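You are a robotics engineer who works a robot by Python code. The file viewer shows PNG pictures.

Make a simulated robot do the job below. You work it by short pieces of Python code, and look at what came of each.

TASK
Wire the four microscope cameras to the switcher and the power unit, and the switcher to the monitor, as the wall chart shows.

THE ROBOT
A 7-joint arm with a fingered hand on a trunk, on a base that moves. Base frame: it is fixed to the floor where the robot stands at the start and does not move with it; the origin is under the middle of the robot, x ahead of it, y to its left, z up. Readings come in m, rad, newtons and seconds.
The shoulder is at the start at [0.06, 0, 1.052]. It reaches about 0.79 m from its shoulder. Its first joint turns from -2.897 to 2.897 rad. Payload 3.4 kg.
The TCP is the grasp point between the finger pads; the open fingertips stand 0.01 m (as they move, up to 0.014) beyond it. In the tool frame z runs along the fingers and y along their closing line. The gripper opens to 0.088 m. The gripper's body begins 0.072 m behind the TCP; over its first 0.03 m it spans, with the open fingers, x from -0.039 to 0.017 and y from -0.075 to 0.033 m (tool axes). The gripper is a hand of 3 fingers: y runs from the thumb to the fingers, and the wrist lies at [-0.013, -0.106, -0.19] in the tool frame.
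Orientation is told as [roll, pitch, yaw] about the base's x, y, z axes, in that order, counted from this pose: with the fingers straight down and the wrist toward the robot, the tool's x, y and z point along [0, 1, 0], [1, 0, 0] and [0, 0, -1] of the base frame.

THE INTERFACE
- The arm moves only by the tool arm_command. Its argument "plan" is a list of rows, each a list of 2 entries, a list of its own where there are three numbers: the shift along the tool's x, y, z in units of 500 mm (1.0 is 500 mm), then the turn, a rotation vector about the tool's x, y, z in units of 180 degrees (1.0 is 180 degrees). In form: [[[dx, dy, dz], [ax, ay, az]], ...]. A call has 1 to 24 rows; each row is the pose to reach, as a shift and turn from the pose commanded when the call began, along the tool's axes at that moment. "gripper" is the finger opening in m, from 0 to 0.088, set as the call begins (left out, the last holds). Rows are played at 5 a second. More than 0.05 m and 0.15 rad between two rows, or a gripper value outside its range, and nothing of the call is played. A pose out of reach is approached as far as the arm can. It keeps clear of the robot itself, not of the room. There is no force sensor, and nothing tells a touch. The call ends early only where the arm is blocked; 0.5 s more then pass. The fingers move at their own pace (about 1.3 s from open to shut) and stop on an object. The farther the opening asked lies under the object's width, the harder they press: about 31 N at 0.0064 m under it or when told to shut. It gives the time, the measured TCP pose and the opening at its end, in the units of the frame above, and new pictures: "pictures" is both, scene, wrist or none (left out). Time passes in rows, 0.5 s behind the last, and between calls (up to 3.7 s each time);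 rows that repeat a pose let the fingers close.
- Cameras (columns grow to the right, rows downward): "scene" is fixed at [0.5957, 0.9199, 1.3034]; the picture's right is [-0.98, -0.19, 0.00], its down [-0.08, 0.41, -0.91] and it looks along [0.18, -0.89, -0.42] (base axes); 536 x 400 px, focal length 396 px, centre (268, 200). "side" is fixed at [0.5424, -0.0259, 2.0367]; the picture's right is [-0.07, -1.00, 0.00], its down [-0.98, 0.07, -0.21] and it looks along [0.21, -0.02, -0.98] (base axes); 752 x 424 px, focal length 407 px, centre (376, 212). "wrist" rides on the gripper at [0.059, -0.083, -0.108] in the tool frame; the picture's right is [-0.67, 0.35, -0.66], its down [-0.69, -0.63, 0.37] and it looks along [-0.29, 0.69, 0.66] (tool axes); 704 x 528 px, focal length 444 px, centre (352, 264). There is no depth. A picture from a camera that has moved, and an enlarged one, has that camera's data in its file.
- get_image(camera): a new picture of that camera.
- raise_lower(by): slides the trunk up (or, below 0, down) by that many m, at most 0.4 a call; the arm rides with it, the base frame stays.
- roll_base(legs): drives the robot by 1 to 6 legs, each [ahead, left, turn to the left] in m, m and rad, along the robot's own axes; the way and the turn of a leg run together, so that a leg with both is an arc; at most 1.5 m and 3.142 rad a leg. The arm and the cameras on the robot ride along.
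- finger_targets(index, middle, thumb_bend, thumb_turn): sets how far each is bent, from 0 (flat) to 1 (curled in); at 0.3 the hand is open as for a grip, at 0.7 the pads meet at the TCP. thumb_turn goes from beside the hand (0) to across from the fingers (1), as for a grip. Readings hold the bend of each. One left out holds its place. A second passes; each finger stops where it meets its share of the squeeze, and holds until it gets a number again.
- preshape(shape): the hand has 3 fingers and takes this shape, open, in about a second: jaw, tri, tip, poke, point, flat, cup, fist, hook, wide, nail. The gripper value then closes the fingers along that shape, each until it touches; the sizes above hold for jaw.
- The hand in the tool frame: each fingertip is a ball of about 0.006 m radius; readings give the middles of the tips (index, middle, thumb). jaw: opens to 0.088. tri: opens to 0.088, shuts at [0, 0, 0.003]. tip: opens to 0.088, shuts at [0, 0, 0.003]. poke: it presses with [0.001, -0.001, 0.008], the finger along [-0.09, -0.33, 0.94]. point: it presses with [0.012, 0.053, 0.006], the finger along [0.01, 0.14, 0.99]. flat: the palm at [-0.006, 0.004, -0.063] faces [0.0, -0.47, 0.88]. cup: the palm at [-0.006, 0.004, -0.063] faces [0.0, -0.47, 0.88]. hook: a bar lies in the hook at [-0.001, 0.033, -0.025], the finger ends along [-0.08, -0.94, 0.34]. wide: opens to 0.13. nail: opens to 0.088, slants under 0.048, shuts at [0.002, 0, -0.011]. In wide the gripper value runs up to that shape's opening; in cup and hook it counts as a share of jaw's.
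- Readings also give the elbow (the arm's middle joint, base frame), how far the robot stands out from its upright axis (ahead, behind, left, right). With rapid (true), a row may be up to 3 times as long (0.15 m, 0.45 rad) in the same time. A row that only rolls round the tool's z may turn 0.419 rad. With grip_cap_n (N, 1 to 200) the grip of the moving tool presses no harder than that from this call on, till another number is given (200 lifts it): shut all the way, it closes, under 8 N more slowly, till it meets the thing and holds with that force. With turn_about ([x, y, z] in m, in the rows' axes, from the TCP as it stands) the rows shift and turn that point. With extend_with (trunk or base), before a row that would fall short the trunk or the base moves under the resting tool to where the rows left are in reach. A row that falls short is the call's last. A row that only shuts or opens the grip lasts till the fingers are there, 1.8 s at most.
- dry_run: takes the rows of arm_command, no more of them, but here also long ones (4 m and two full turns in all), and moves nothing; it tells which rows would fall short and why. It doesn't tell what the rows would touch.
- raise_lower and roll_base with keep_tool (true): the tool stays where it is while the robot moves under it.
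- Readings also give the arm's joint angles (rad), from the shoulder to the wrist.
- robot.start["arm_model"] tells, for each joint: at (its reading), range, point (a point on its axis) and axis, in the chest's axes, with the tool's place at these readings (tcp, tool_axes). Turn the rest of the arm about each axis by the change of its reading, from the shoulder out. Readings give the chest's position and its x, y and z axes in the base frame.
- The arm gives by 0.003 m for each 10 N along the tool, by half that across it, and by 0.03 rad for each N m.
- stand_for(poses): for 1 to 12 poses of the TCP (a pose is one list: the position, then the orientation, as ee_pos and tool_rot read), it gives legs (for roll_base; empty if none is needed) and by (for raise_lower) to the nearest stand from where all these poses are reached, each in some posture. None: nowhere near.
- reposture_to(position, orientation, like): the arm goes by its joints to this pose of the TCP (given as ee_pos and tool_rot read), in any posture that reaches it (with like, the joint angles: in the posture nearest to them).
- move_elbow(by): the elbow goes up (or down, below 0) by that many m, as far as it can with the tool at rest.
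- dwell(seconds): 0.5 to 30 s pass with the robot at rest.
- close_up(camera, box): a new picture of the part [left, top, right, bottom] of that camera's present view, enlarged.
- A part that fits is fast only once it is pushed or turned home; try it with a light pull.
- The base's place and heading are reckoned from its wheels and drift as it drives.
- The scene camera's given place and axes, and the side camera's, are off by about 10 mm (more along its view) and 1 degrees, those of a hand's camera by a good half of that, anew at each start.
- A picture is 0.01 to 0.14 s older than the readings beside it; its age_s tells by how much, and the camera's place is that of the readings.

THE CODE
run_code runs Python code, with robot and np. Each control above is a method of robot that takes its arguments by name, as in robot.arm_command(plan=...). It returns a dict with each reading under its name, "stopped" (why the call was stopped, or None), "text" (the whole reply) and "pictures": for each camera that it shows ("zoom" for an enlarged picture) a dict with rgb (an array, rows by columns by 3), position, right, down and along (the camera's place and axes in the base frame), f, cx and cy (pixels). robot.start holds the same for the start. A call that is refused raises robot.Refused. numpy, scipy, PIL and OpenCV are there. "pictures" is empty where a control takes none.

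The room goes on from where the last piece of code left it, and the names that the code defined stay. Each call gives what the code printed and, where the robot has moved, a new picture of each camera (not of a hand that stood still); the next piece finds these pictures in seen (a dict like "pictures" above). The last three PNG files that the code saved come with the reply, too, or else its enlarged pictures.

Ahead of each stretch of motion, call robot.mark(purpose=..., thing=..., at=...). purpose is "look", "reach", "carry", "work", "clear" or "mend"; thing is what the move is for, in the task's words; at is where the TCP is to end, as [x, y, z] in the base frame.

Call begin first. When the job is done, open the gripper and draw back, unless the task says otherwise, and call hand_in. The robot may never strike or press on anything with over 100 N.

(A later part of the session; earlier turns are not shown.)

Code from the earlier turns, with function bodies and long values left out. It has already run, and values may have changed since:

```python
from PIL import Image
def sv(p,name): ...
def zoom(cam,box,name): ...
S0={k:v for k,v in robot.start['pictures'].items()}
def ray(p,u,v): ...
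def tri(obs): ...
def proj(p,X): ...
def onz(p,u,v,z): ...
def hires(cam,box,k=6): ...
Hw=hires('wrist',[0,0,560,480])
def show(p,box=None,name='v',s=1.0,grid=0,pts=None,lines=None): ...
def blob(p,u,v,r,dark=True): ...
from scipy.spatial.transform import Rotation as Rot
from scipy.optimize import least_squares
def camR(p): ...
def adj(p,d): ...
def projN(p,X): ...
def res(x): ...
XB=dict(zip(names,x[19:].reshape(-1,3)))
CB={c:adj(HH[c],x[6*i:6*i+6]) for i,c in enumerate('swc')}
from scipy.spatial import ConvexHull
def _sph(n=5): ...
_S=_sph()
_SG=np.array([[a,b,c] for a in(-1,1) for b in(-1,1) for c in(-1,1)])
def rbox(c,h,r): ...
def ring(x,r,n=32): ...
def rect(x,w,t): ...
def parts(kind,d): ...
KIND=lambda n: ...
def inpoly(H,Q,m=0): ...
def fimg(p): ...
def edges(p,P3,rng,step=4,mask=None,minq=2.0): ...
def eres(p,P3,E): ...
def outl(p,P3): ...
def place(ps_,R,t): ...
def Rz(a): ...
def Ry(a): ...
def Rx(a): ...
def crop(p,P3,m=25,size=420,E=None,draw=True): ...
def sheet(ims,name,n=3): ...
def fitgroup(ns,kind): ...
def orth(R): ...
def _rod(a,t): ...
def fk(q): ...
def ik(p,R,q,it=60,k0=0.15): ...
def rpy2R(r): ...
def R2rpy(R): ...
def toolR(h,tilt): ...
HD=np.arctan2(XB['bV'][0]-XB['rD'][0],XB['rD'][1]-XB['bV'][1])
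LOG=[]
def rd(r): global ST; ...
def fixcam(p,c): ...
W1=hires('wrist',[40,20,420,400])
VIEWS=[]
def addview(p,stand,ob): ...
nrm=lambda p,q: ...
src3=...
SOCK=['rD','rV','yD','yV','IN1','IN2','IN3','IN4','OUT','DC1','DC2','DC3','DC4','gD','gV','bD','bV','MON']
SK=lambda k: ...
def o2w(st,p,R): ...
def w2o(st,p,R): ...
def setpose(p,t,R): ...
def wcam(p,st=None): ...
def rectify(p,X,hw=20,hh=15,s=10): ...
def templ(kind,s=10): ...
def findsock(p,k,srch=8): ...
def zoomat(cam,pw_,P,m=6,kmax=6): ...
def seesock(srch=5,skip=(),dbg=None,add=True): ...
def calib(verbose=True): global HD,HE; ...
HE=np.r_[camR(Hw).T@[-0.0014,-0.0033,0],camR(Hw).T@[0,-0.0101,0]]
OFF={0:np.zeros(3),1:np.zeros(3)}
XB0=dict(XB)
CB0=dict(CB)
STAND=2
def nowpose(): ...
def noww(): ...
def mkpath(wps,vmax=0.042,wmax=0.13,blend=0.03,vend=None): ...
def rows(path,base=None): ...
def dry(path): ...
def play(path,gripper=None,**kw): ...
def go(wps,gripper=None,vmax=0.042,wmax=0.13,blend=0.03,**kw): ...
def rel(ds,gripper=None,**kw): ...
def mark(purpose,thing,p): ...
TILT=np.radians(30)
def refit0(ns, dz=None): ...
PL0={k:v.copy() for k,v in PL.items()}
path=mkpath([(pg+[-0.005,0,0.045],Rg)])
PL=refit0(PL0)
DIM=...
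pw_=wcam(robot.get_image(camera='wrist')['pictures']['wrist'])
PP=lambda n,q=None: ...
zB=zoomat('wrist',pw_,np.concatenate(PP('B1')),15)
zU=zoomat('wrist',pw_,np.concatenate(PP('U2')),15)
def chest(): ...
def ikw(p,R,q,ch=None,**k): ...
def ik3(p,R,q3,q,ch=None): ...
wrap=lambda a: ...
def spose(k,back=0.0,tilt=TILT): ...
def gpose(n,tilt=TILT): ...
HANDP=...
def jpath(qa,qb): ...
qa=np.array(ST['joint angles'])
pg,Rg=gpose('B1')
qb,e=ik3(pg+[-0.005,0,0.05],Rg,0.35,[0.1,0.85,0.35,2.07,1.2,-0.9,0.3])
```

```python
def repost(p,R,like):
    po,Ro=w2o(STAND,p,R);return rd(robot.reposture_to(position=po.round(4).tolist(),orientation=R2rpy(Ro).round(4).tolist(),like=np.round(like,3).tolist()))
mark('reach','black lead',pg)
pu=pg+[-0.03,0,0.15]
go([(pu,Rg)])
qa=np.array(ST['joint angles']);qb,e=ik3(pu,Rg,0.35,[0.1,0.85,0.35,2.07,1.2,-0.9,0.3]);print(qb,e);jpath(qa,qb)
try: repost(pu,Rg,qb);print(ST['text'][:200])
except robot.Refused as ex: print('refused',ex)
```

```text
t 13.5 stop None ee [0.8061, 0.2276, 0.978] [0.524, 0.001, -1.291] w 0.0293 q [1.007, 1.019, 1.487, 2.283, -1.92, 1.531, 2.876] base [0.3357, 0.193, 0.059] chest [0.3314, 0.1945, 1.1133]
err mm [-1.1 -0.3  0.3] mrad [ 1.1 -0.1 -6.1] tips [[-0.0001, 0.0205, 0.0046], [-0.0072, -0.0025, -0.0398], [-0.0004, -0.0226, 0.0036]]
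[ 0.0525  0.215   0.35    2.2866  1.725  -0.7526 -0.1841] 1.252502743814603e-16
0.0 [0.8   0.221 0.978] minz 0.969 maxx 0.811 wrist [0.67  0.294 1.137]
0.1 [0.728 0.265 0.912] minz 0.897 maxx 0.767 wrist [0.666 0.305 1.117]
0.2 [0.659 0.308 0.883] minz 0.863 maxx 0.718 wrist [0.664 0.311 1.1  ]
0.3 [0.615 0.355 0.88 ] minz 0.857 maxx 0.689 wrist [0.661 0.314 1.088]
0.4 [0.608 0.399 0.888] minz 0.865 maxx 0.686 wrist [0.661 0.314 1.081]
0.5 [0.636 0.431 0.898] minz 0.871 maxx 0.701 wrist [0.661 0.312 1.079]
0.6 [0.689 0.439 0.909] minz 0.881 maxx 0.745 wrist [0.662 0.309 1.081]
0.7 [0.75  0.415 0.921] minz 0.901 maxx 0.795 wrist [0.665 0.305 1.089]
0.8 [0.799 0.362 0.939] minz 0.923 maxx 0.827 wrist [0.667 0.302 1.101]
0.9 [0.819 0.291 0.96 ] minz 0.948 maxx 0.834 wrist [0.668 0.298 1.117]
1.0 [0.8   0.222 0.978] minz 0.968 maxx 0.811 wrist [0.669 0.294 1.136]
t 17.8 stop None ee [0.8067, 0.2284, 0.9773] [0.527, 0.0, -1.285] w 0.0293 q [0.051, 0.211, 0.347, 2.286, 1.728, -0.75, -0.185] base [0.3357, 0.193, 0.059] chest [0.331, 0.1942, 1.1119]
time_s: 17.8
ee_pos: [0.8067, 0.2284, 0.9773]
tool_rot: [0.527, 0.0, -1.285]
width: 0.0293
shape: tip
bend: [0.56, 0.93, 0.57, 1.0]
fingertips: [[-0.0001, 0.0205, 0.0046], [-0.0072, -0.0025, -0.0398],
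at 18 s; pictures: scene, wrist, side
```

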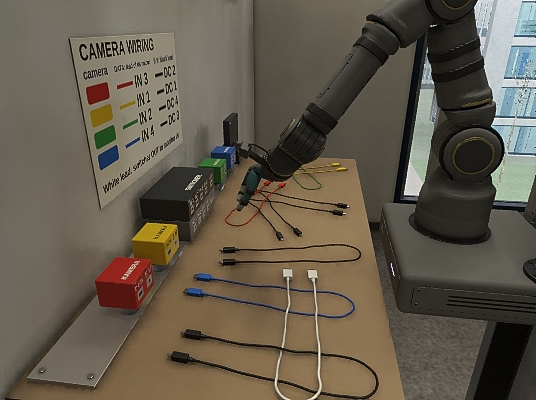

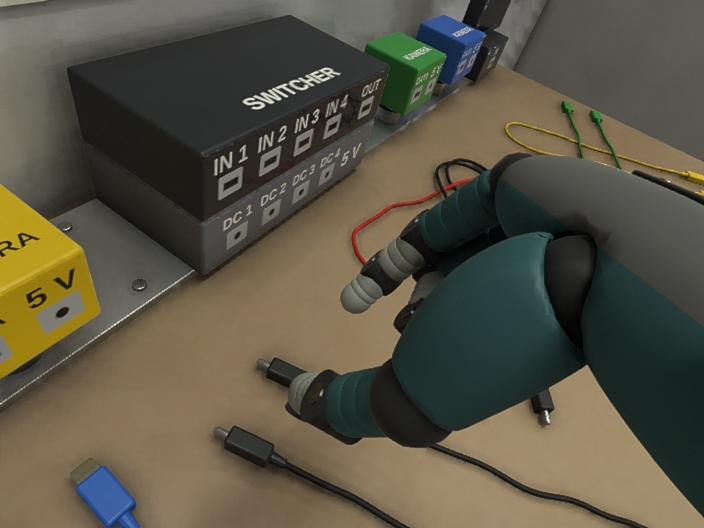

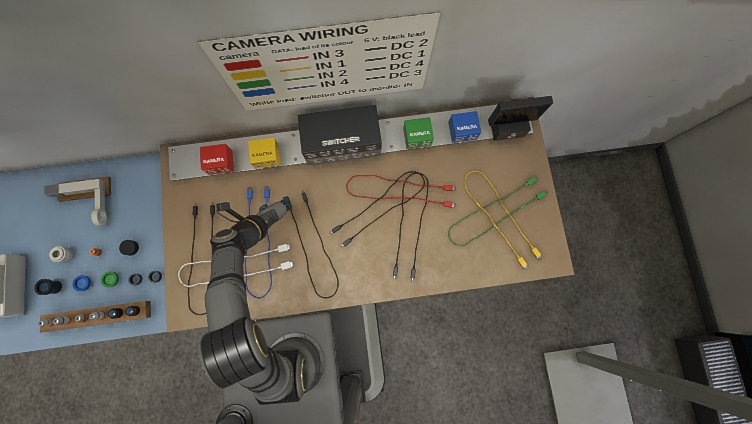

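```python
src3=src3.replace("        return np.concatenate(r)\n    x=x0.copy()","        r.append([(np.linalg.norm(X[ix['IN1']]-X[ix['IN4']])-0.12)/0.0001])\n        return np.concatenate(r)\n    x=x0.copy()");open('cal.py','w').write(src3);exec(src3)
seesock(4);calib();PL=refit0(PL0)
def getcam(c):
    p=robot.get_image(camera=c)['pictures'][c]
    return wcam(p) if c=='wrist' else fixcam(p,'s' if c=='side' else 'c')
SPH=np.concatenate([_S*s for s in _SG])
def tipsw():
    p,R=noww();return np.array(ST['fingertips'])@R.T+p
T=tipsw();ims=[]
for c in('wrist','scene','side'):
    p=getcam(c);P=[T[0]+0.006*SPH,T[2]+0.006*SPH];z=zoomat(c,p,np.concatenate(P),10);ims.append(crop(z,P,40,520))
sheet(ims,'a',3)
```

```text
yV(-0.8,0.1|0.97,1.13) IN1(-0.9,-0.1|0.95,1.15) IN2(-1.1,-0.1|0.96,1.14) IN3(-1.2,-0.2|0.96,1.13) IN4(-1.4,-0.3|0.96,1.13) OUT(-1.7,-0.5|0.96,1.12) DC1(-1.1,-0.3|0.97,1.10) DC2(-1.2,-0.4|0.97,1.09) DC3(-1.4,-0.5|0.97,1.09) DC4(-1.6,-0.6|0.97,1.09) gD(-2.8,-0.8|0.96,1.15) gV(-3.3,-0.9|0.97,1.13)
chi2 40 n 275 HE [-0.2  3.2  0.3  6.8  5.1  3.7] +- [1.3 1.3 3.3 1.2 1.7 2.2] OFF [-7.9 -6.2 -5.7] +- [1.4 1.6 2.9]
pitch 39.99 DC1 [0.9468 0.123  0.851 ] HD 0.0588 last d [[-0.2, -0.3, -0.3, -0.0, 0.8, -1.6], [0.1, 0.4, 0.0, 0.1, -1.1, 1.3], [0.2, -0.3, 0.1, 0.0, 0.4, -1.0]]
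at 18 s; pictures: a.png
```

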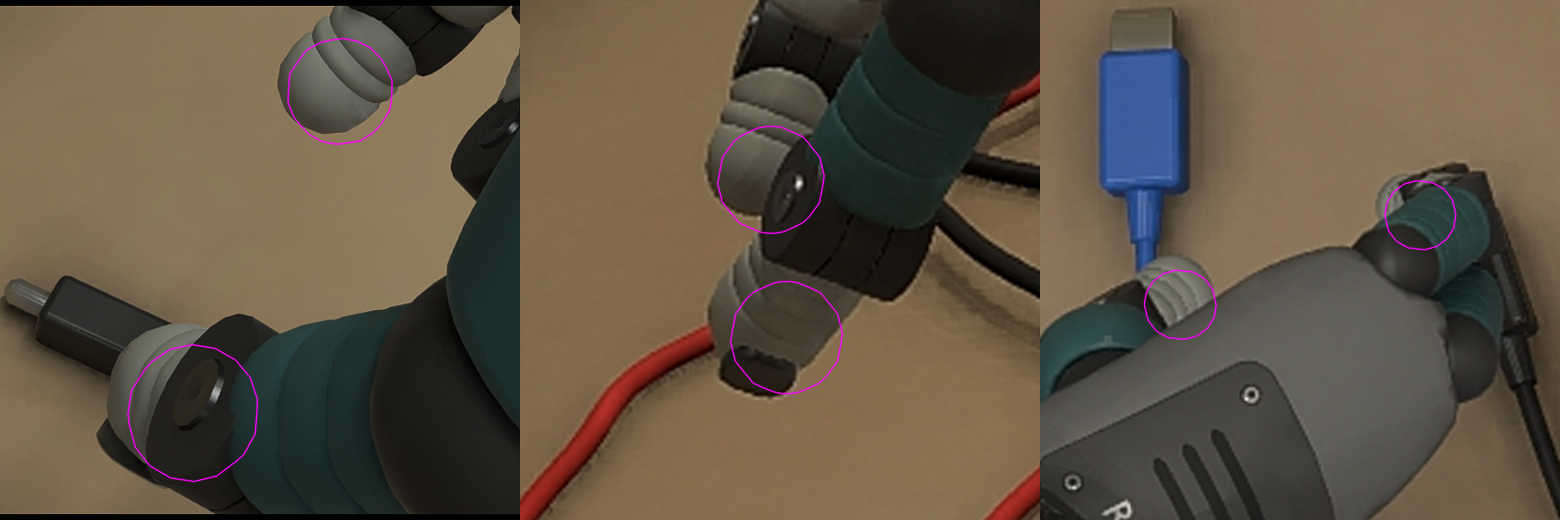

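```python
zs={}
for c in('wrist','scene','side'):
    p=getcam(c);zs[c]=zoomat(c,p,T[0]+0.006*SPH,10)
SPH2=np.concatenate([_sph(12)*s for s in _SG])
def arcmask(c0,a0,a1): return lambda Q:(((np.degrees(np.arctan2(Q[:,1]-c0[1],Q[:,0]-c0[0]))-a0)%360)<(a1-a0))
arcs={'wrist':(50,205),'scene':(100,200),'side':(170,230)}
x=np.r_[T[0]*1000+[1,0,1.3],6.0]
for rng in(14,8,5,4):
    Es={c:edges(zs[c],[x[:3]/1000+x[3]/1000*SPH2],rng*(1.5 if c=='wrist' else 0.5),2,arcmask(projN(zs[c],x[:3]/1000),*arcs[c])) for c in zs}
    s=least_squares(lambda x:np.concatenate([eres(zs[c],[x[:3]/1000+x[3]/1000*SPH2],Es[c])*(0.25 if c=='wrist' else 1) for c in zs]),x,loss='cauchy',f_scale=1);x=s.x
p,R=noww();dT=x[:3]/1000-T[0];print('radius',x[3],'world',dT*1000,'tool',R.T@dT*1000,'cam',camR(zs['wrist']).T@dT*1000)
sheet([crop(zs[c],[x[:3]/1000+x[3]/1000*SPH2],20,400,Es[c]) for c in zs],'a',3)
```

```text
radius 5.754637629049469 world [1.0329 1.5114 2.0665] tool [ 2.2585 -1.1669 -1.0767] cam [-1.2081 -1.2195 -2.1622]
at 18 s; pictures: a.png
```

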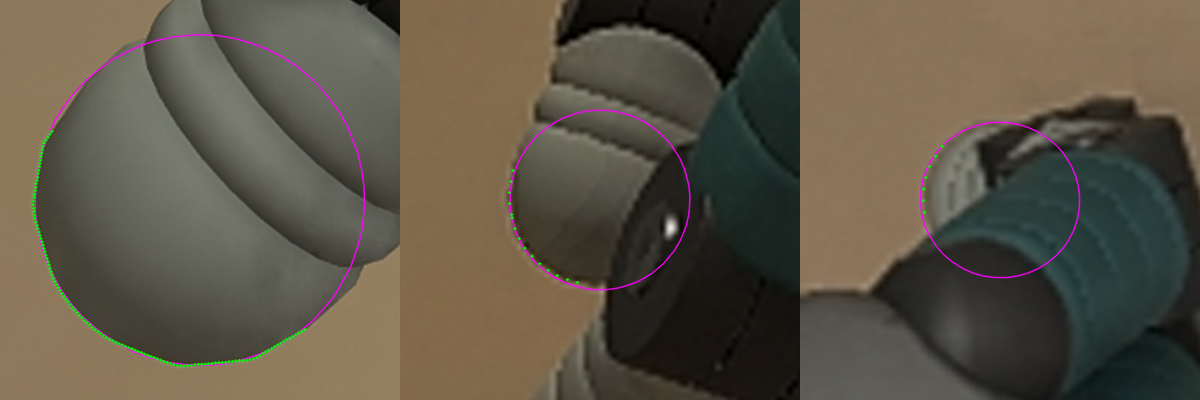

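```python
p0=robot.get_image(camera='wrist')['pictures']['wrist'];po,Ro=nowpose()
NT=camR(p0).T@(Ro@ST['fingertips'][0]+po-p0['position']);CT=camR(zs['wrist']).T@(x[:3]/1000-zs['wrist']['position']);print(NT,CT)
src3=src3.replace("        return np.concatenate(r)\n    x=x0.copy()","        r.append((Rot.from_rotvec(he[3:]).as_matrix().T@(NT-he[:3])-CT)/0.0003)\n        return np.concatenate(r)\n    x=x0.copy()");open('cal.py','w').write(src3);exec(src3)
calib();PL=refit0(PL0);print({k:XB[k] for k in SOCK})
for c in 'sc': fimg(CB[c])
def wcam2():
    """present wrist picture, posed with the last view's own correction"""
    p0=robot.get_image(camera='wrist')['pictures']['wrist'];p=wcam(p0);v=VIEWS[-1]
    if v['stand']==STAND and np.allclose(v['position'],p0['position'],atol=2e-4) and 'd' in v:
        p=setpose(p,p['position']+v['d'][:3],Rot.from_rotvec(v['d'][3:]).as_matrix()@camR(p))
    return p
pw_=wcam2()
zB=zoomat('wrist',pw_,np.concatenate(PP('B1')),8);zU=zoomat('wrist',pw_,np.concatenate(PP('U2')),8)
Ww=setpose(Hw,*(lambda v:(wcam(Hw,0)['position']+v['d'][:3],Rot.from_rotvec(v['d'][3:]).as_matrix()@camR(wcam(Hw,0))))(VIEWS[0]))
Wv=setpose(W1,*(lambda v:(wcam(W1,1)['position']+v['d'][:3],Rot.from_rotvec(v['d'][3:]).as_matrix()@camR(wcam(W1,1))))(VIEWS[1]))
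def fitdims(vw,kind,sig=1.0):
    ns=list(vw);x=np.r_[DIM[kind],np.concatenate([PL[n]*[1000,1000,1000,100] for n in ns])];x0=x.copy()
    def P(x,i): q=x[13+4*i:17+4*i]; return place(parts(kind,x[:13]),Rz(q[3]/100),q[:3]/1000)
    vs=[(i,p,p['f']/np.linalg.norm(PL[n][:3]-p['position'])/1000) for i,n in enumerate(ns) for p in vw[n]]
    for mm in(1.2,0.7,0.5,0.4):
        Es=[edges(p,P(x,i),max(2,mm*k),max(3,k*0.6)) for i,p,k in vs]
        def f(x):
            PP_=[P(x,i) for i in range(len(ns))]
            return np.concatenate([eres(p,PP_[i],E)/np.hypot(0.5,0.06*k) for (i,p,k),E in zip(vs,Es)]+[(x[:13]-x0[:13])/sig])
        s=least_squares(f,x,loss='cauchy',f_scale=1+mm,max_nfev=8);x=s.x
    print(kind,x[:13].round(2),np.median(abs(s.fun)))
    for i,n in enumerate(ns): PL[n]=x[13+4*i:17+4*i]/[1000,1000,1000,100];print(n,PL[n])
    return x[:13],[crop(p,P(x,i),3*k,380,E) for (i,p,k),E in zip(vs,Es)]
d1,a=fitdims({'B1':[zB,Ww,CB['s'],CB['c']],'C1':[Ww,CB['s'],CB['c']],'A2':[CB['s'],CB['c']]},'dc')
d2,b=fitdims({'U2':[zU,Wv,Ww,CB['s'],CB['c']],'U1':[Wv,CB['s'],CB['c']]},'usb')
sheet(a[:2]+a[3:5]+b[:4],'a',4)
```

```text
[0.0033 0.0157 0.1635] [0.0015 0.0124 0.161 ]
chi2 51 n 278 HE [0.7 4.3 2.3 6.6 3.9 2.2] +- [0.4 0.3 0.3 1.2 1.7 2.2] OFF [-7.2 -6.1 -6.1] +- [1.4 1.6 2.9]
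pitch 39.99 DC1 [0.9474 0.1218 0.849 ] HD 0.0598 last d [[-0.2, -0.1, -0.3, -0.2, 0.7, -1.6], [0.3, 0.3, 0.1, -0.2, -1.0, 1.3], [0.5, -0.5, 0.2, -0.4, 0.3, -1.2]]
{'rD': array([0.929 , 0.4303, 0.8809]), 'rV': array([0.9311, 0.3923, 0.8812]), 'yD': array([0.9373, 0.2905, 0.881 ]), 'yV': array([0.9396, 0.2525, 0.881 ]), 'IN1': array([0.9469, 0.1317, 0.904 ]), 'IN2': array([0.9493, 0.0918, 0.904 ]), 'IN3': array([0.9517, 0.0518, 0.904 ]), 'IN4': array([0.9541, 0.0119, 0.9039]), 'OUT': array([ 0.9573, -0.0429,  0.9039]), 'DC1': array([0.9474, 0.1218, 0.849 ]), 'DC2': array([0.9498, 0.0819, 0.849 ]), 'DC3': array([0.9522, 0.042 , 0.849 ]), 'DC4': array([0.9546, 0.0021, 0.849 ]), 'gD': array([ 0.9649, -0.1686,  0.881 ]), 'gV': array([ 0.9671, -0.2064,  0.881 ]), 'bD': array([ 0.9733, -0.3081,  0.8809]), 'bV': array([ 0.9755, -0.3459,  0.881 ]), 'MON': array([ 0.9834, -0.4764,  0.8491])}
dc [27.82 11.79 11.73  1.9   9.29  5.32  5.5   1.43  1.46  1.2   9.99  3.35  2.67] 0.5004880510275828
B1 [0.8452 0.2245 0.825  0.2861]
C1 [0.7343 0.0918 0.825  2.0851]
A2 [ 0.8425  0.4507  0.8254 -0.0132]
usb [27.73 15.76  9.85  1.82  9.26 11.95  4.36  1.81  0.67  1.66 10.05  3.7   2.71] 0.33509753228801004
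U2 [ 0.8811  0.2858  0.8242 -0.0204]
U1 [ 0.8821  0.3378  0.8242 -0.0346]
at 18 s; pictures: a.png
```

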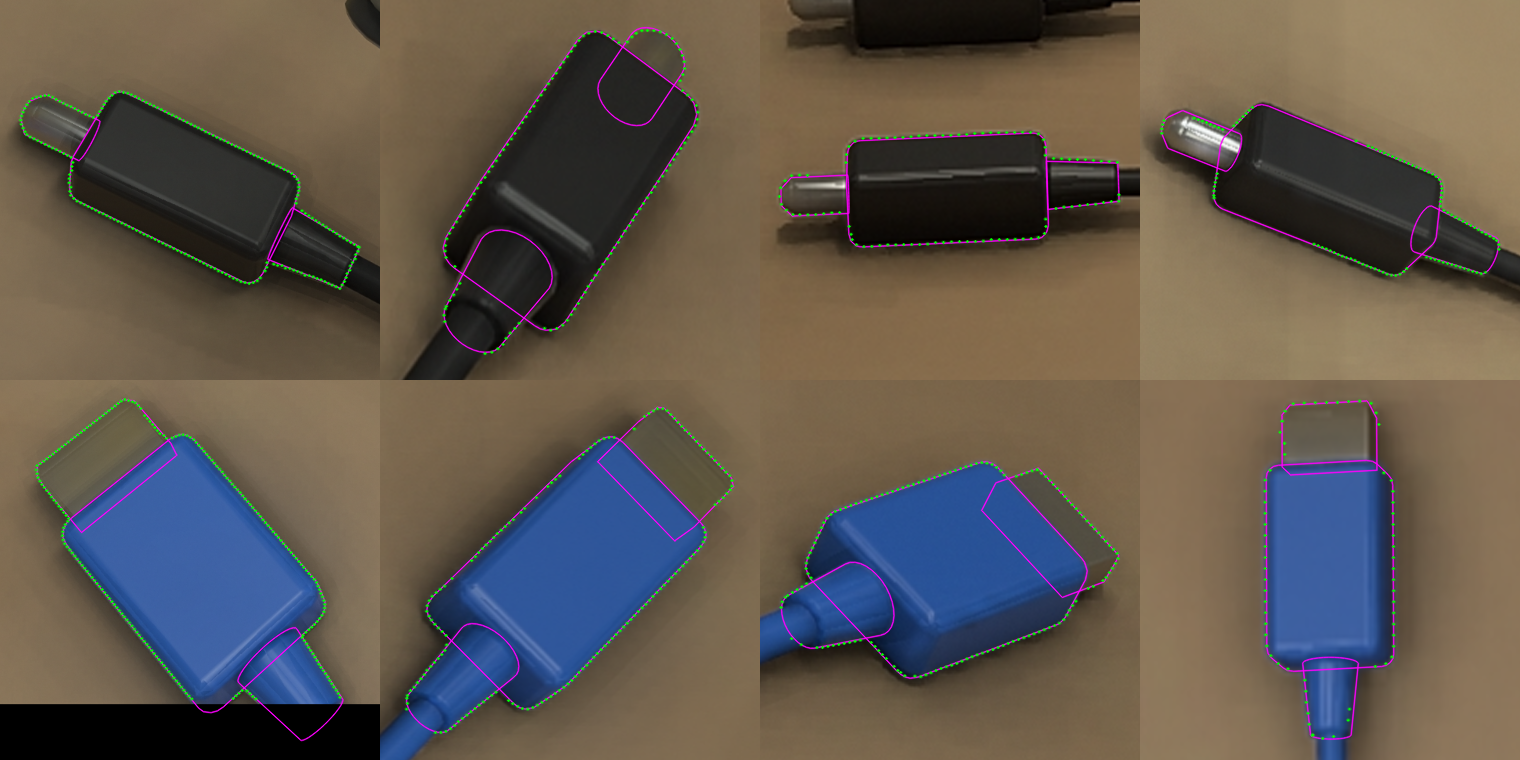

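```python
DIM['dc']=d1;DIM['usb']=d2;ZT=0.8191
DIM['hd']=np.array([27.75,19.76,10.85,1.85,9.26,13.95,4.36,1.81,0.67,1.66,10.05,3.7,2.71])
def gpose(n,tilt=TILT,back=0.014,h=0.0073,rev=False):
    a=PL[n][3];R=toolR(a,tilt) if not rev else toolR(a+np.pi,-tilt)
    c=PL[n][:3]-Rz(a)@[back,0,0];c[2]=ZT+h
    return c-R@[0,-0.0005,0.0036],R
pg,Rg=gpose('B1');print(pg)
go([(pg+[-0.003,0,0.035],Rg),(pg+[0,0,0.003],Rg)],vmax=0.03)
print(tipsw())
def look(P,cams=('wrist','scene'),m=30,size=600,name='a',draw=False):
    ims=[]
    for c in cams:
        p=getcam(c);z=zoomat(c,p,np.concatenate(P),m if c=='wrist' else 8);k=z['f']/np.linalg.norm(P[0][0]-z['position'])/1000
        ims.append(crop(z,P,6*k,size,draw=draw))
    sheet(ims,name,len(ims))
T=tipsw();look(PP('B1')+[T[0]+0.006*SPH,T[2]+0.007*SPH],draw=True)
```

```text
[0.8302 0.2195 0.8295]
t 19.7 stop None ee [0.8357, 0.2254, 0.8315] [0.522, -0.002, -1.277] w 0.0293 q [-0.021, 0.775, 0.225, 2.087, 1.232, -0.81, 0.304] base [0.3357, 0.193, 0.059] chest [0.3313, 0.1942, 1.1119]
err mm [-0.4 -0.4 -1. ] mrad [-2.4  1.   1.6] tips [[-0.0001, 0.0205, 0.0046], [-0.0072, -0.0025, -0.0398], [-0.0004, -0.0226, 0.0036]]
[[0.8378 0.2001 0.8275]
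 [0.8041 0.2142 0.8624]
 [0.8248 0.2412 0.8281]]
at 20 s; pictures: scene, wrist, side, a.png
```

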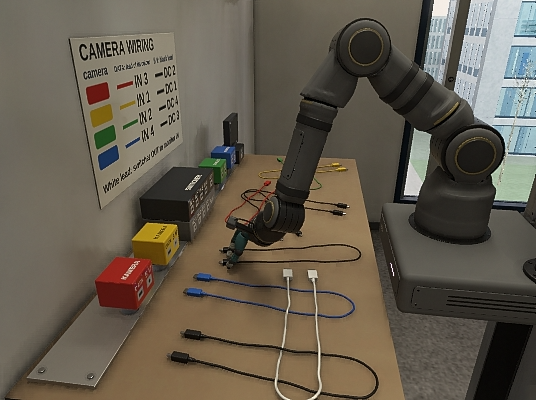

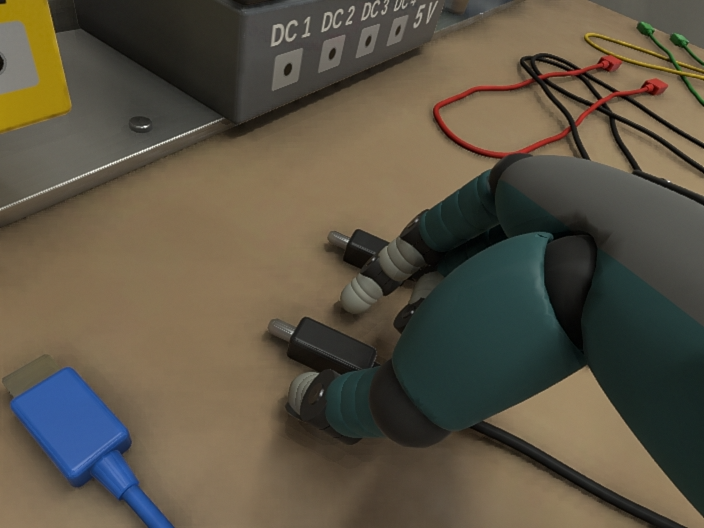

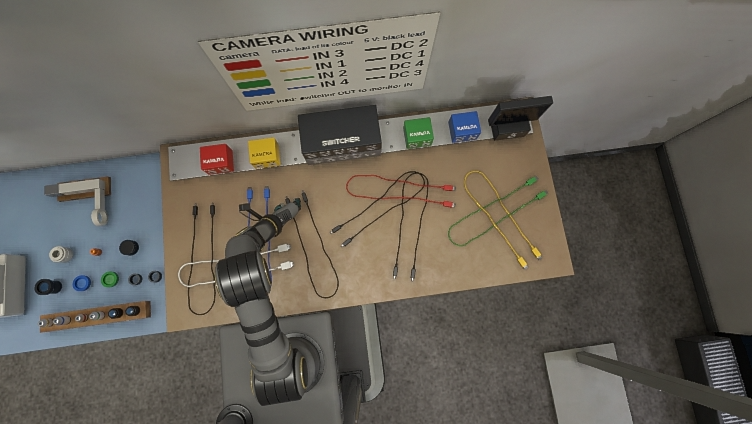

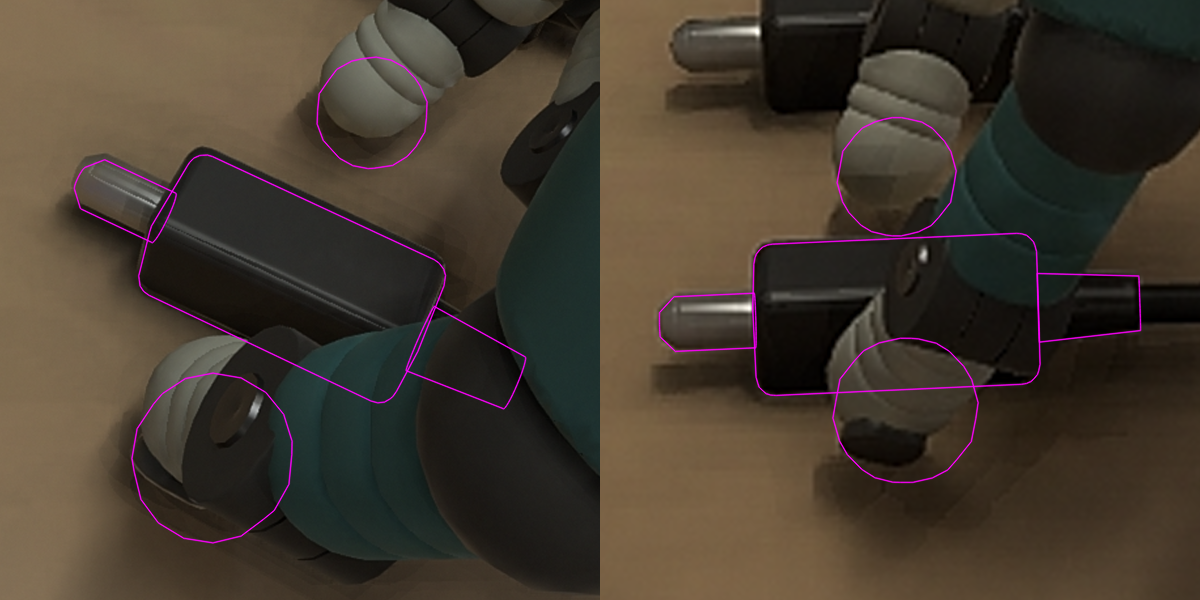

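```python
r=robot.get_image(camera='wrist');print(r['text'],[k for k in r]);p0=r['pictures']['wrist']
CR=orth(rpy2R(robot.start['tool_rot']).T@camR(S0['wrist']));CP=rpy2R(robot.start['tool_rot']).T@(S0['wrist']['position']-robot.start['ee_pos']);print(CP,CR)
R=camR(p0)@CR.T;print(p0['position']-R@CP,R2rpy(R),ST['ee_pos'],ST['tool_rot'])
for v,l in((VIEWS[1],LOG[1]),(VIEWS[2],LOG[3]),(VIEWS[3],LOG[4]),(VIEWS[4],LOG[5]),(VIEWS[5],LOG[7])):
    R=v['R']@CR.T;print(((v['position']-R@CP-l['ee_pos'])*1000).round(1),((R2rpy(R)-l['tool_rot'])*1000).round(1))
print(seen['wrist']['position'],p0['position'])
```

```text
taken ['stopped', 'text', 'taken', 'pictures']
[ 0.0599 -0.0834 -0.1069] [[-0.671  -0.6851 -0.2833]
 [ 0.3485 -0.6288  0.6951]
 [-0.6544  0.3677  0.6607]]
[0.8358 0.2247 0.8339] [ 0.5234 -0.0005 -1.2764] [0.8357, 0.2254, 0.8315] [0.522, -0.002, -1.277]
[ 2.1 -0.3  2.5] [-1.9 -0.7 -2. ]
[ 0.8 -1.5  0.7] [-1.5 -0.8 -5.4]
[-0.9 -1.1 -0.1] [-0.   0.6 -1.7]
[-0.9 -1.  -0.5] [-3.8  0.4 -2.7]
[-1.   0.8 -0.2] [-1.7  0.6  0.5]
[0.8101 0.3041 0.9564] [0.8101 0.3041 0.9564]
at 20 s; pictures: none, as the robot has not moved
```

```python
r=rd(robot.dwell(seconds=0.5));p0=robot.get_image(camera='wrist')['pictures']['wrist'];R=camR(p0)@CR.T;print(p0['position'],p0['position']-R@CP,R2rpy(R))
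c,C=np.array(ST['chest position']),orth(np.array(ST['chest axes']).T);a,B,_,_=fk(ST['joint angles']);print(C@a+c,R2rpy(C@B))
seesock(4);calib()
Image.new('RGB',(8,8)).save('a.png')
```

```text
t 20.2 stop None ee [0.8357, 0.2253, 0.8314] [0.522, -0.002, -1.277] w 0.0293 q [-0.021, 0.775, 0.225, 2.087, 1.232, -0.808, 0.305] base [0.3357, 0.193, 0.059] chest [0.3313, 0.1942, 1.1119]
[0.8101 0.304  0.9564] [0.8358 0.2246 0.8339] [ 0.5236 -0.0002 -1.2766]
[0.8363 0.224  0.8327] [ 0.5231 -0.0001 -1.2768]
DC1(-1.0,-1.8|0.96,1.11) DC2(-1.3,-1.8|0.97,1.10) DC3(-1.6,-1.8|0.97,1.10) DC4(-2.0,-1.7|0.96,1.10)
chi2 58 n 292 HE [0.7 4.3 2.3 6.5 4.5 2.8] +- [0.4 0.3 0.3 1.1 1.7 2.1] OFF [-7.3 -6.4 -5.9] +- [1.4 1.6 2.8]
pitch 39.98 DC1 [0.9474 0.1214 0.8494] HD 0.0595 last d [[0.5, 0.2, 0.4, -0.1, -1.5, 1.5], [0.7, -0.5, 0.4, -0.3, -0.1, -1.0], [-0.4, 0.1, -0.6, 0.0, 1.0, -0.4]]
at 20 s; pictures: scene, wrist, side, a.png
```

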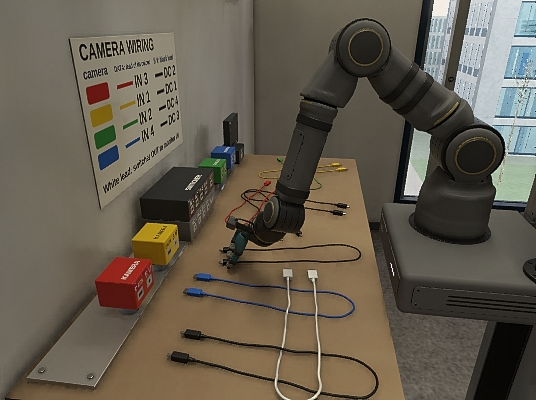

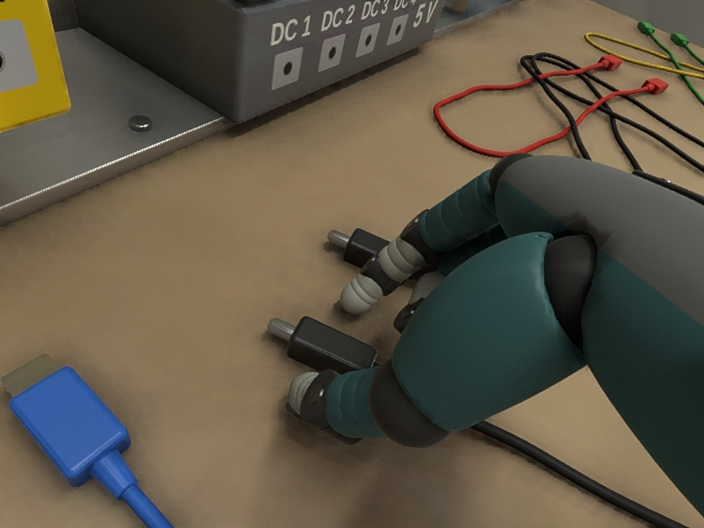

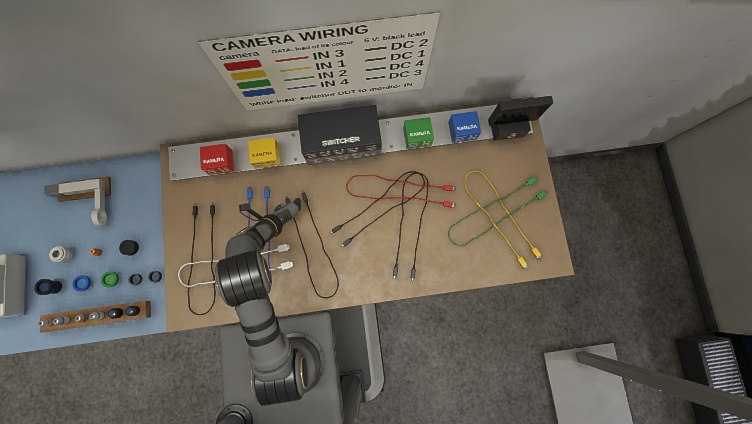

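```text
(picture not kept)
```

```python
prs=[(VIEWS[0],robot.start),(VIEWS[1],LOG[1]),(VIEWS[2],LOG[3]),(VIEWS[3],LOG[4]),(VIEWS[4],LOG[5]),(VIEWS[5],LOG[7]),(VIEWS[6],LOG[-1])]
def fkw(l):
    c,C=np.array(l['chest position']),orth(np.array(l['chest axes']).T);a,B,_,_=fk(l['joint angles']);return C@a+c,C@B
CPs=np.array([rpy2R(l['tool_rot']).T@(v['position']-l['ee_pos']) for v,l in prs]);print((CPs*1000).round(1),CPs.mean(0)*1000)
CPf=np.array([rpy2R(l['tool_rot']).T@(v['position']-fkw(l)[0]) for v,l in prs]);print((CPf*1000).round(1))
CRs=Rot.from_matrix([rpy2R(l['tool_rot']).T@v['R'] for v,l in prs]);CR=CRs.mean().as_matrix();print(((CRs.mean().inv()*CRs).as_rotvec()*1000).round(1))
CP=np.clip(CPs.mean(0),[0.0585,-0.0835,-0.1085],[0.0595,-0.0825,-0.1075]);print(CP)
NT=CR.T@(np.array([-0.0001,0.0205,0.0046])-CP)
src3=src3.replace('d[:3]/0.0004,d[3:]/0.0012','d[:3]/0.0007,d[3:]/0.0013');open('cal.py','w').write(src3);exec(src3);calib()
src5=r'''
def cam2tool(p):
    Rn=camR(p)@Rot.from_rotvec(HE[3:]).as_matrix().T;R=Rn@CR.T
    return p['position']-Rn@HE[:3]-R@CP,R
def tool2cam(p,R):
    Rn=R@CR;return p+R@CP+Rn@HE[:3],Rn@Rot.from_rotvec(HE[3:]).as_matrix()
def rmean(Rs,w=None): return Rot.from_matrix(Rs).mean(w).as_matrix()
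def fused():
    p0=robot.get_image(camera='wrist')['pictures']['wrist'];R=camR(p0)@CR.T;a,B=fkw(ST)
    return o2w(STAND,0.42*(p0['position']-R@CP)+0.42*np.array(ST['ee_pos'])+0.16*a,rmean([R,rpy2R(ST['tool_rot']),B],[1,1,0.5]))
EST=[None,None]
def noww(): return EST[0].copy(),EST[1].copy()
def update(exp=None):
    p,R=fused()
    if exp is not None:
        e=p-exp[0];er=Rot.from_matrix(R@exp[1].T).as_rotvec();print('reading-expected mm',(Rz(-HD)@e*1000).round(1),'mrad',(Rz(-HD)@er*1000).round(1))
        if np.linalg.norm(e)<0.002 and np.linalg.norm(er)<0.006: p=exp[0]+0.4*e;R=Rot.from_rotvec(0.6*er).as_matrix()@exp[1]
    EST[0],EST[1]=p,R
def localize(p0,ob,prior=None,sp=0.0006,sr=0.0012):
    """pose of the wrist camera from sockets, near the present estimate"""
    t0,R0=tool2cam(*(noww() if prior is None else prior))
    if not ob: return setpose(p0,t0,R0)
    X=np.array([XB[k] for k in ob]);U=np.array(list(ob.values()));pv=noww()[0]
    def cam(d): Q=Rot.from_rotvec(d[3:]/1000).as_matrix();return pv+Q@(t0-pv)+d[:3]/1000,Q@R0
    def f(d):
        t,R=cam(d);c=(X-t)@R;return np.r_[((c[:,:2]/c[:,2:]-U)/np.sqrt(1.2e-4**2+(6e-5/c[:,2:])**2)).ravel(),d[:3]/sp/1000,d[3:]/sr/1000]
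    s=least_squares(f,np.zeros(6));print('loc d',s.x.round(2),'chi2 %.1f/%d'%(2*s.cost,2*len(ob)));return setpose(p0,*cam(s.x))
WP=[None]
def see(srch=4,cal=True,skip=(),dbg=None):
    ob=seesock(srch,skip,dbg,add=cal)
    if cal and ob:
        old=OFF[STAND].copy();po=w2o(STAND,*noww());calib(cal=='v');EST[0],EST[1]=o2w(STAND,*po)
    p=localize(robot.get_image(camera='wrist')['pictures']['wrist'],ob);EST[0],EST[1]=cam2tool(p);WP[0]=p;return p
def getcam(c):
    p=robot.get_image(camera=c)['pictures'][c]
    return setpose(p,*tool2cam(*noww())) if c=='wrist' else fixcam(p,'s' if c=='side' else 'c')
def play(path,gripper=None,**kw):
    n=int(np.ceil(len(path)/24));k=int(np.ceil(len(path)/n))
    for i in range(0,len(path),k):
        a=dict(plan=rows(path[i:i+k]),**kw)
        if gripper is not None and i==0: a['gripper']=gripper
        r=rd(robot.arm_command(**a));update(path[i:i+k][-1])
        if r['stopped']: print(r['text']);break
    return r
def rel(ds,gripper=None,**kw):
    p,R=noww();return play([(p+np.array(d),R) for d in ds],gripper,**kw)
def blank(): Image.new('RGB',(8,8)).save('a.png')
'''
open('est.py','w').write(src5);exec(src5)
update();print(noww()[0]);see(cal=False);print(noww()[0]);T=tipsw();print(T)
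PL=refit0(PL0);print(PL['B1'])
look(PP('B1')+[T[0]+0.006*SPH,T[2]+0.007*SPH],draw=True)
```

```text
[[  59.9  -83.4 -106.9]
 [  59.8  -81.2 -109.2]
 [  59.   -82.4 -107.4]
 [  58.8  -83.  -107.2]
 [  59.3  -82.6 -106.7]
 [  59.4  -84.3 -107.1]
 [  60.9  -82.5 -109.4]] [  59.5722  -82.7807 -107.6905]
[[  60.   -83.5 -107.1]
 [  59.3  -82.2 -108.3]
 [  58.9  -82.1 -107.2]
 [  59.2  -83.  -106.9]
 [  58.3  -82.9 -106.5]
 [  58.8  -85.4 -106.9]
 [  60.1  -83.9 -108.3]]
[[ 1.5 -1.3 -0.4]
 [ 0.   1.2 -0.2]
 [-2.   2.2  2.4]
 [ 0.3 -0.5  0.7]
 [-0.8  2.7 -1.1]
 [ 0.5 -0.9 -1.9]
 [ 0.5 -3.3  0.6]]
[ 0.0595 -0.0828 -0.1077]
chi2 43 n 292 HE [0.  5.4 1.8 6.8 4.8 3.7] +- [0.4 0.4 0.3 1.2 1.8 2.4] OFF [-7.7 -7.4 -6.3] +- [1.6 1.8 2.9]
pitch 39.99 DC1 [0.9466 0.1211 0.8488] HD 0.0584 last d [[0.4, -0.1, 0.3, -0.1, -1.3, 1.3], [0.5, -0.8, 0.5, -0.1, 0.4, -0.9], [-0.7, -0.1, -0.7, -0.0, 0.5, -0.3]]
[0.8299 0.2175 0.8325]
DC1(-1.1,-1.4|0.96,1.11) DC2(-1.4,-1.4|0.97,1.11) DC3(-1.6,-1.4|0.96,1.10) DC4(-1.9,-1.4|0.96,1.10)
loc d [-0.02 -0.05  0.08 -0.19 -0.05  0.05] chi2 0.1/8
[0.8299 0.2174 0.8326]
[[0.8378 0.1984 0.8286]
 [0.8041 0.2124 0.8634]
 [0.8249 0.2395 0.8292]]
[0.8444 0.2239 0.8249 0.279 ]
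at 20 s; pictures: a.png
```

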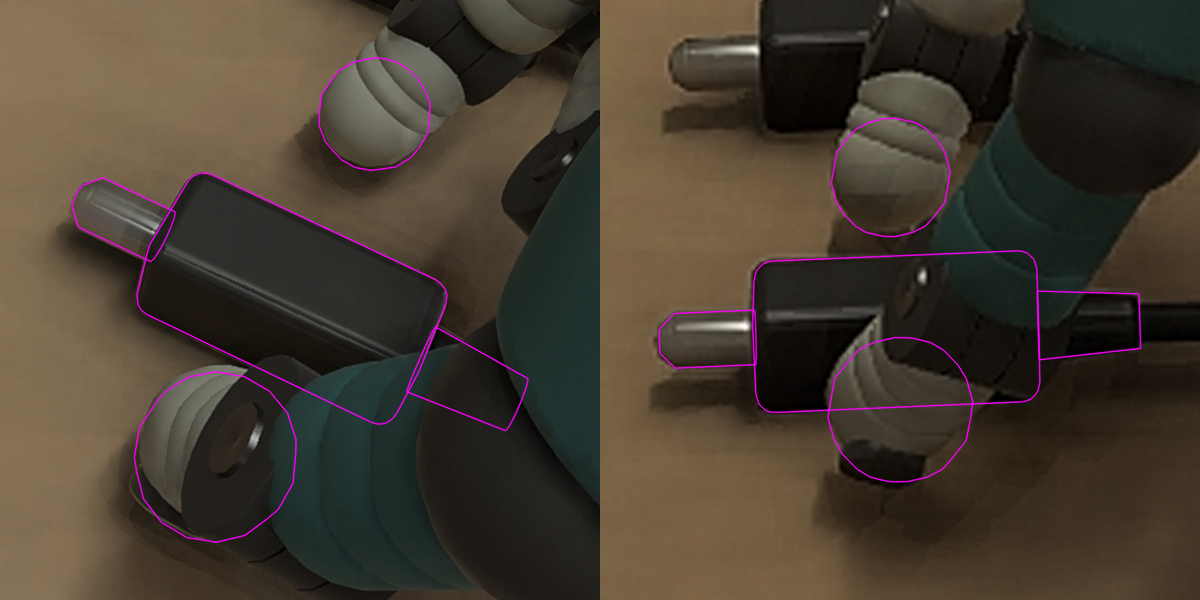

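```python
ZT=XB['DC1'][2]-0.0299
pg,Rg=gpose('B1')
play([(pg,Rg),(pg,Rg)])
r=rel([[0,0,0]],gripper=0.0);print(r['fingertips'],r['bend'])
T=tipsw();look(PP('B1')+[T[0]+0.006*SPH,T[2]+0.007*SPH],draw=True)
```

```text
t 20.8 stop None ee [0.8355, 0.2267, 0.8305] [0.523, -0.003, -1.287] w 0.0294 q [-0.028, 0.787, 0.229, 2.079, 1.243, -0.819, 0.309] base [0.3357, 0.193, 0.059] chest [0.3312, 0.1942, 1.1119]
reading-expected mm [-0.1  0.5  1. ] mrad [-2.3 -0.1 -0.8]
t 21.7 stop None ee [0.8355, 0.2271, 0.8311] [0.523, -0.002, -1.284] w 0.0105 q [-0.028, 0.787, 0.229, 2.079, 1.243, -0.82, 0.309] base [0.3357, 0.193, 0.059] chest [0.331, 0.1943, 1.1119]
reading-expected mm [-0.4  0.3  1. ] mrad [-0.9  0.3  1.9]
[[0.0014, 0.0092, 0.0033], [-0.0072, -0.0025, -0.0398], [0.0018, -0.0139, 0.0035]] [0.66, 0.93, 0.64, 1.0]
at 22 s; pictures: scene, wrist, side, a.png
```

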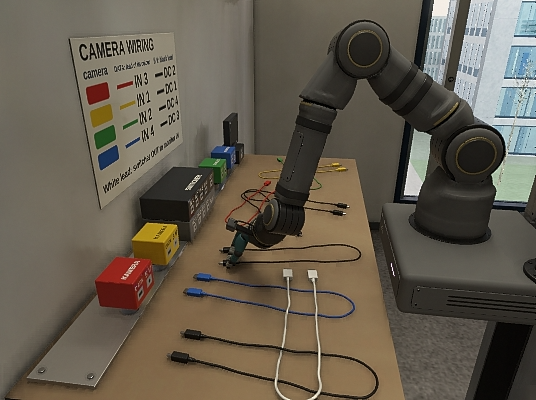

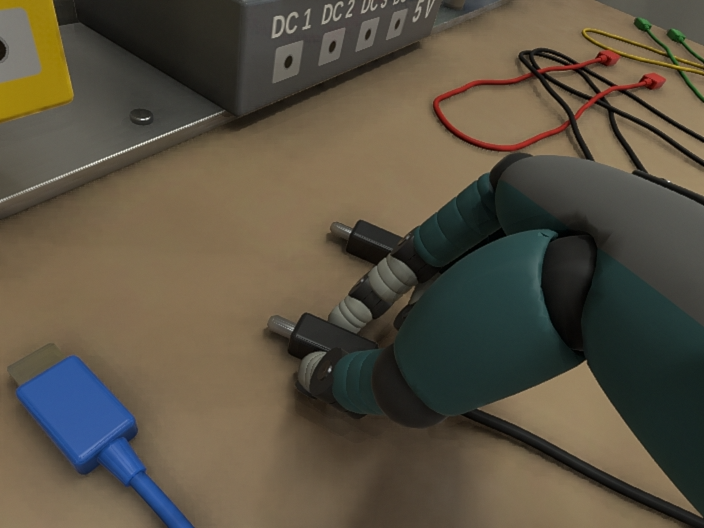

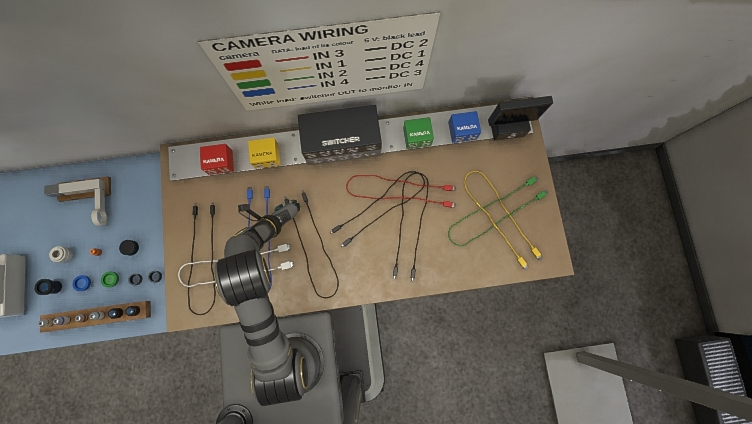

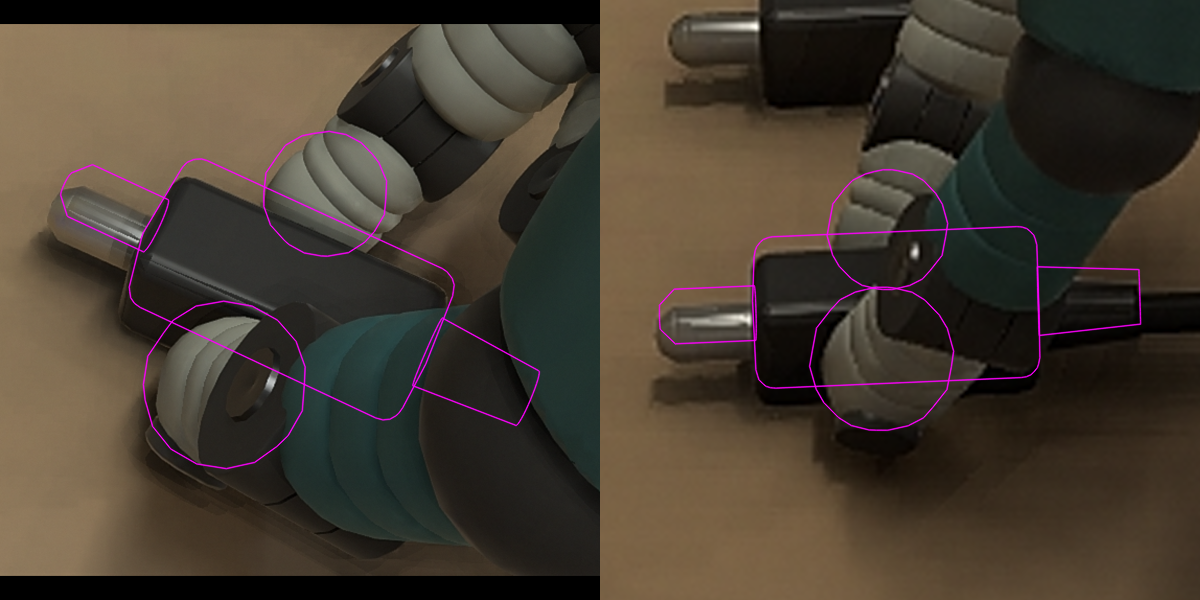

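```python
src6=r'''
def caps(which):
    p,R=noww();ti,_,tt=np.array(ST['fingertips']);out=[]
    ch={'t':[(tt,7.6),(tt+[0,-0.003,0.001],7.3),(tt+[0,-0.008,-0.013],8.7),(tt+[0,-0.015,-0.03],10.5),(tt+[0,-0.02,-0.05],15)],
        'i':[(ti,6.6),(ti+[0,0.010,-0.009],8),(ti+[0,0.022,-0.03],9),(ti+[0,0.03,-0.06],11)]}
    for w in which:
        c=ch[w]
        for (a,ra),(b,rb) in zip(c[:-1],c[1:]): out.append(np.r_[a+ra/1000*SPH,b+rb/1000*SPH]@R.T+p)
    return out
def mkmask(z,P3):
    Hh=[ConvexHull(projN(z,P)) for P in P3]
    return lambda Q:~np.any([inpoly(H,Q,1.5) for H in Hh],0) if Hh else np.ones(len(Q),bool)
HOLD={}
def held():
    p,R=noww();return p+R@HOLD['t'],R@HOLD['R']
def sethold(n):
    p,R=noww();HOLD.update(n=n,kind=KIND(n),t=R.T@(PL[n][:3]-p),R=R.T@Rz(PL[n][3]))
    ti,_,tt=np.array(ST['fingertips']);c=HOLD['t']-0.014*HOLD['R'][:,0];HOLD['t'][1]+=(ti[1]+tt[1])/2+0.0005-c[1]
def rpy(R): return np.degrees(Rot.from_matrix(Rz(-HD)@R).as_euler('xyz')).round(1)
def fithand(cams=('wrist','scene','side'),rngs=(2.0,1.0,0.6,0.4),sig=(1.5,1.5,1.5,2.5,6,5),name='a',ref=None,face=False):
    kind=HOLD['kind'];M=parts(kind,DIM[kind]);t0,R0=held();vs=[];piv=np.array([-0.014,0,0])
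    for c in cams:
        z=zoomat(c,getcam(c),np.concatenate(place(M[:2],R0,t0)),8 if c=='wrist' else 6);k=z['f']/np.linalg.norm(t0-z['position'])/1000
        m=mkmask(z,caps(HOLD.get('mask',{}).get(c,'t' if c!='side' else 'ti')));vs.append((c,z,k,m))
    def pose(x): R=R0@Rot.from_rotvec(np.radians(x[3:])).as_matrix();return t0+R0@(piv+x[:3]/1000)-R@piv,R
    def P(x):
        t,R=pose(x);Q=place(M[:2],R,t);return Q
    x=np.zeros(6)
    for mm in rngs:
        Es=[edges(z,P(x),max(2,mm*k),max(1.5,k*0.4),m) for c,z,k,m in vs]
        if face:
            Es=[E[E[:,0]==0] for E in Es]
        def f(x):
            Q=P(x);return np.concatenate([eres(z,Q,E)/np.hypot(0.6,0.08*k) for (c,z,k,m),E in zip(vs,Es)]+[x/np.array(sig)*2])
        s=least_squares(f,x,loss='cauchy',f_scale=1+2*mm,max_nfev=15);x=s.x
    t,R=pose(x);p,Rt=noww();HOLD['t']=Rt.T@(t-p);HOLD['R']=Rt.T@R
    sd=np.sqrt(np.diag(np.linalg.pinv(s.jac.T@s.jac)))*2
    print('fit dx',x.round(2),'sd',sd.round(2),'med',[(c,len(E),round(float(np.median(abs(eres(z,P(x),E)))/k),2)) for (c,z,k,m),E in zip(vs,Es) if len(E)])
    print('in hand',(HOLD['t']*1000).round(1),'plug rpy',rpy(R))
    if ref: print('front rel socket (in,left,up) mm',(Rz(-HD)@(t-XB[ref])*1000).round(2),'tip',(Rz(-HD)@(t+R[:,0]*0.0093-XB[ref])*1000).round(2))
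    if name: sheet([crop(z,P(x),4*k,480,E) for (c,z,k,m),E in zip(vs,Es)],name,len(vs))
    HOLD['vs']=vs
def tpose(k,gap,dy=0,dz=0):
    """tool pose that puts the plug's front gap before socket k"""
    R=Rz(HD)@HOLD['R'].T;return XB[k]+Rz(HD)@[-gap,dy,dz]-R@HOLD['t'],R
'''
open('hold.py','w').write(src6);exec(src6)
sethold('B1');print(HOLD)
p,R=noww();pt,Rt=tpose('yV',0.024);mark('carry','black lead to the yellow camera 5 V',tpose('yV',0)[0])
path=mkpath([(p+[0.003,0,0.03],R),(pt-Rz(HD)@[0.02,0,0],Rt),(pt,Rt)],vmax=0.025);print(len(path),dry(path));play(path)
see();fithand(ref='yV')
```

```text
{'n': 'B1', 'kind': 'dc', 't': array([ 0.0112, -0.0018,  0.0125]), 'R': array([[ 0.8663,  0.0015,  0.4995],
       [ 0.0007, -1.    ,  0.0019],
       [ 0.4995, -0.0013, -0.8663]])}
6 every row is in reach
fingertips at the last pose, as now bent (base frame): [[0.909, 0.246, 0.882], [0.88, 0.257, 0.917], [0.907, 0.269, 0.883]]
t 23.6 stop None ee [0.9063, 0.2559, 0.8843] [0.522, 0.003, -1.504] w 0.0077 q [-0.061, 0.84, 0.311, 1.665, 1.74, -0.988, -0.106] base [0.3357, 0.193, 0.059] chest [0.3314, 0.1943, 1.1119]
reading-expected mm [ 0.7  0.5 -2.1] mrad [5.7 1.9 1.7]
yD(-1.0,1.7|0.93,1.18) yV(-0.8,1.7|0.95,1.15)
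loc d [-0.23 -0.02  0.21 -0.08 -0.03  0.09] chi2 0.4/4
fit dx [ 0.64  0.02  1.34 -1.68  2.22 -1.42] sd [0.07 0.09 0.13 1.39 0.44 0.34] med [('wrist', 96, 0.11), ('scene', 38, 0.19), ('side', 44, 0.16)]
in hand [12.1 -1.5 12.1] plug rpy [-1.4  2.3 -1.4]
front rel socket (in,left,up) mm [-22.86  -0.18  -0.82] tip [-13.57  -0.41  -1.19]
at 24 s; pictures: scene, wrist, side, a.png
```

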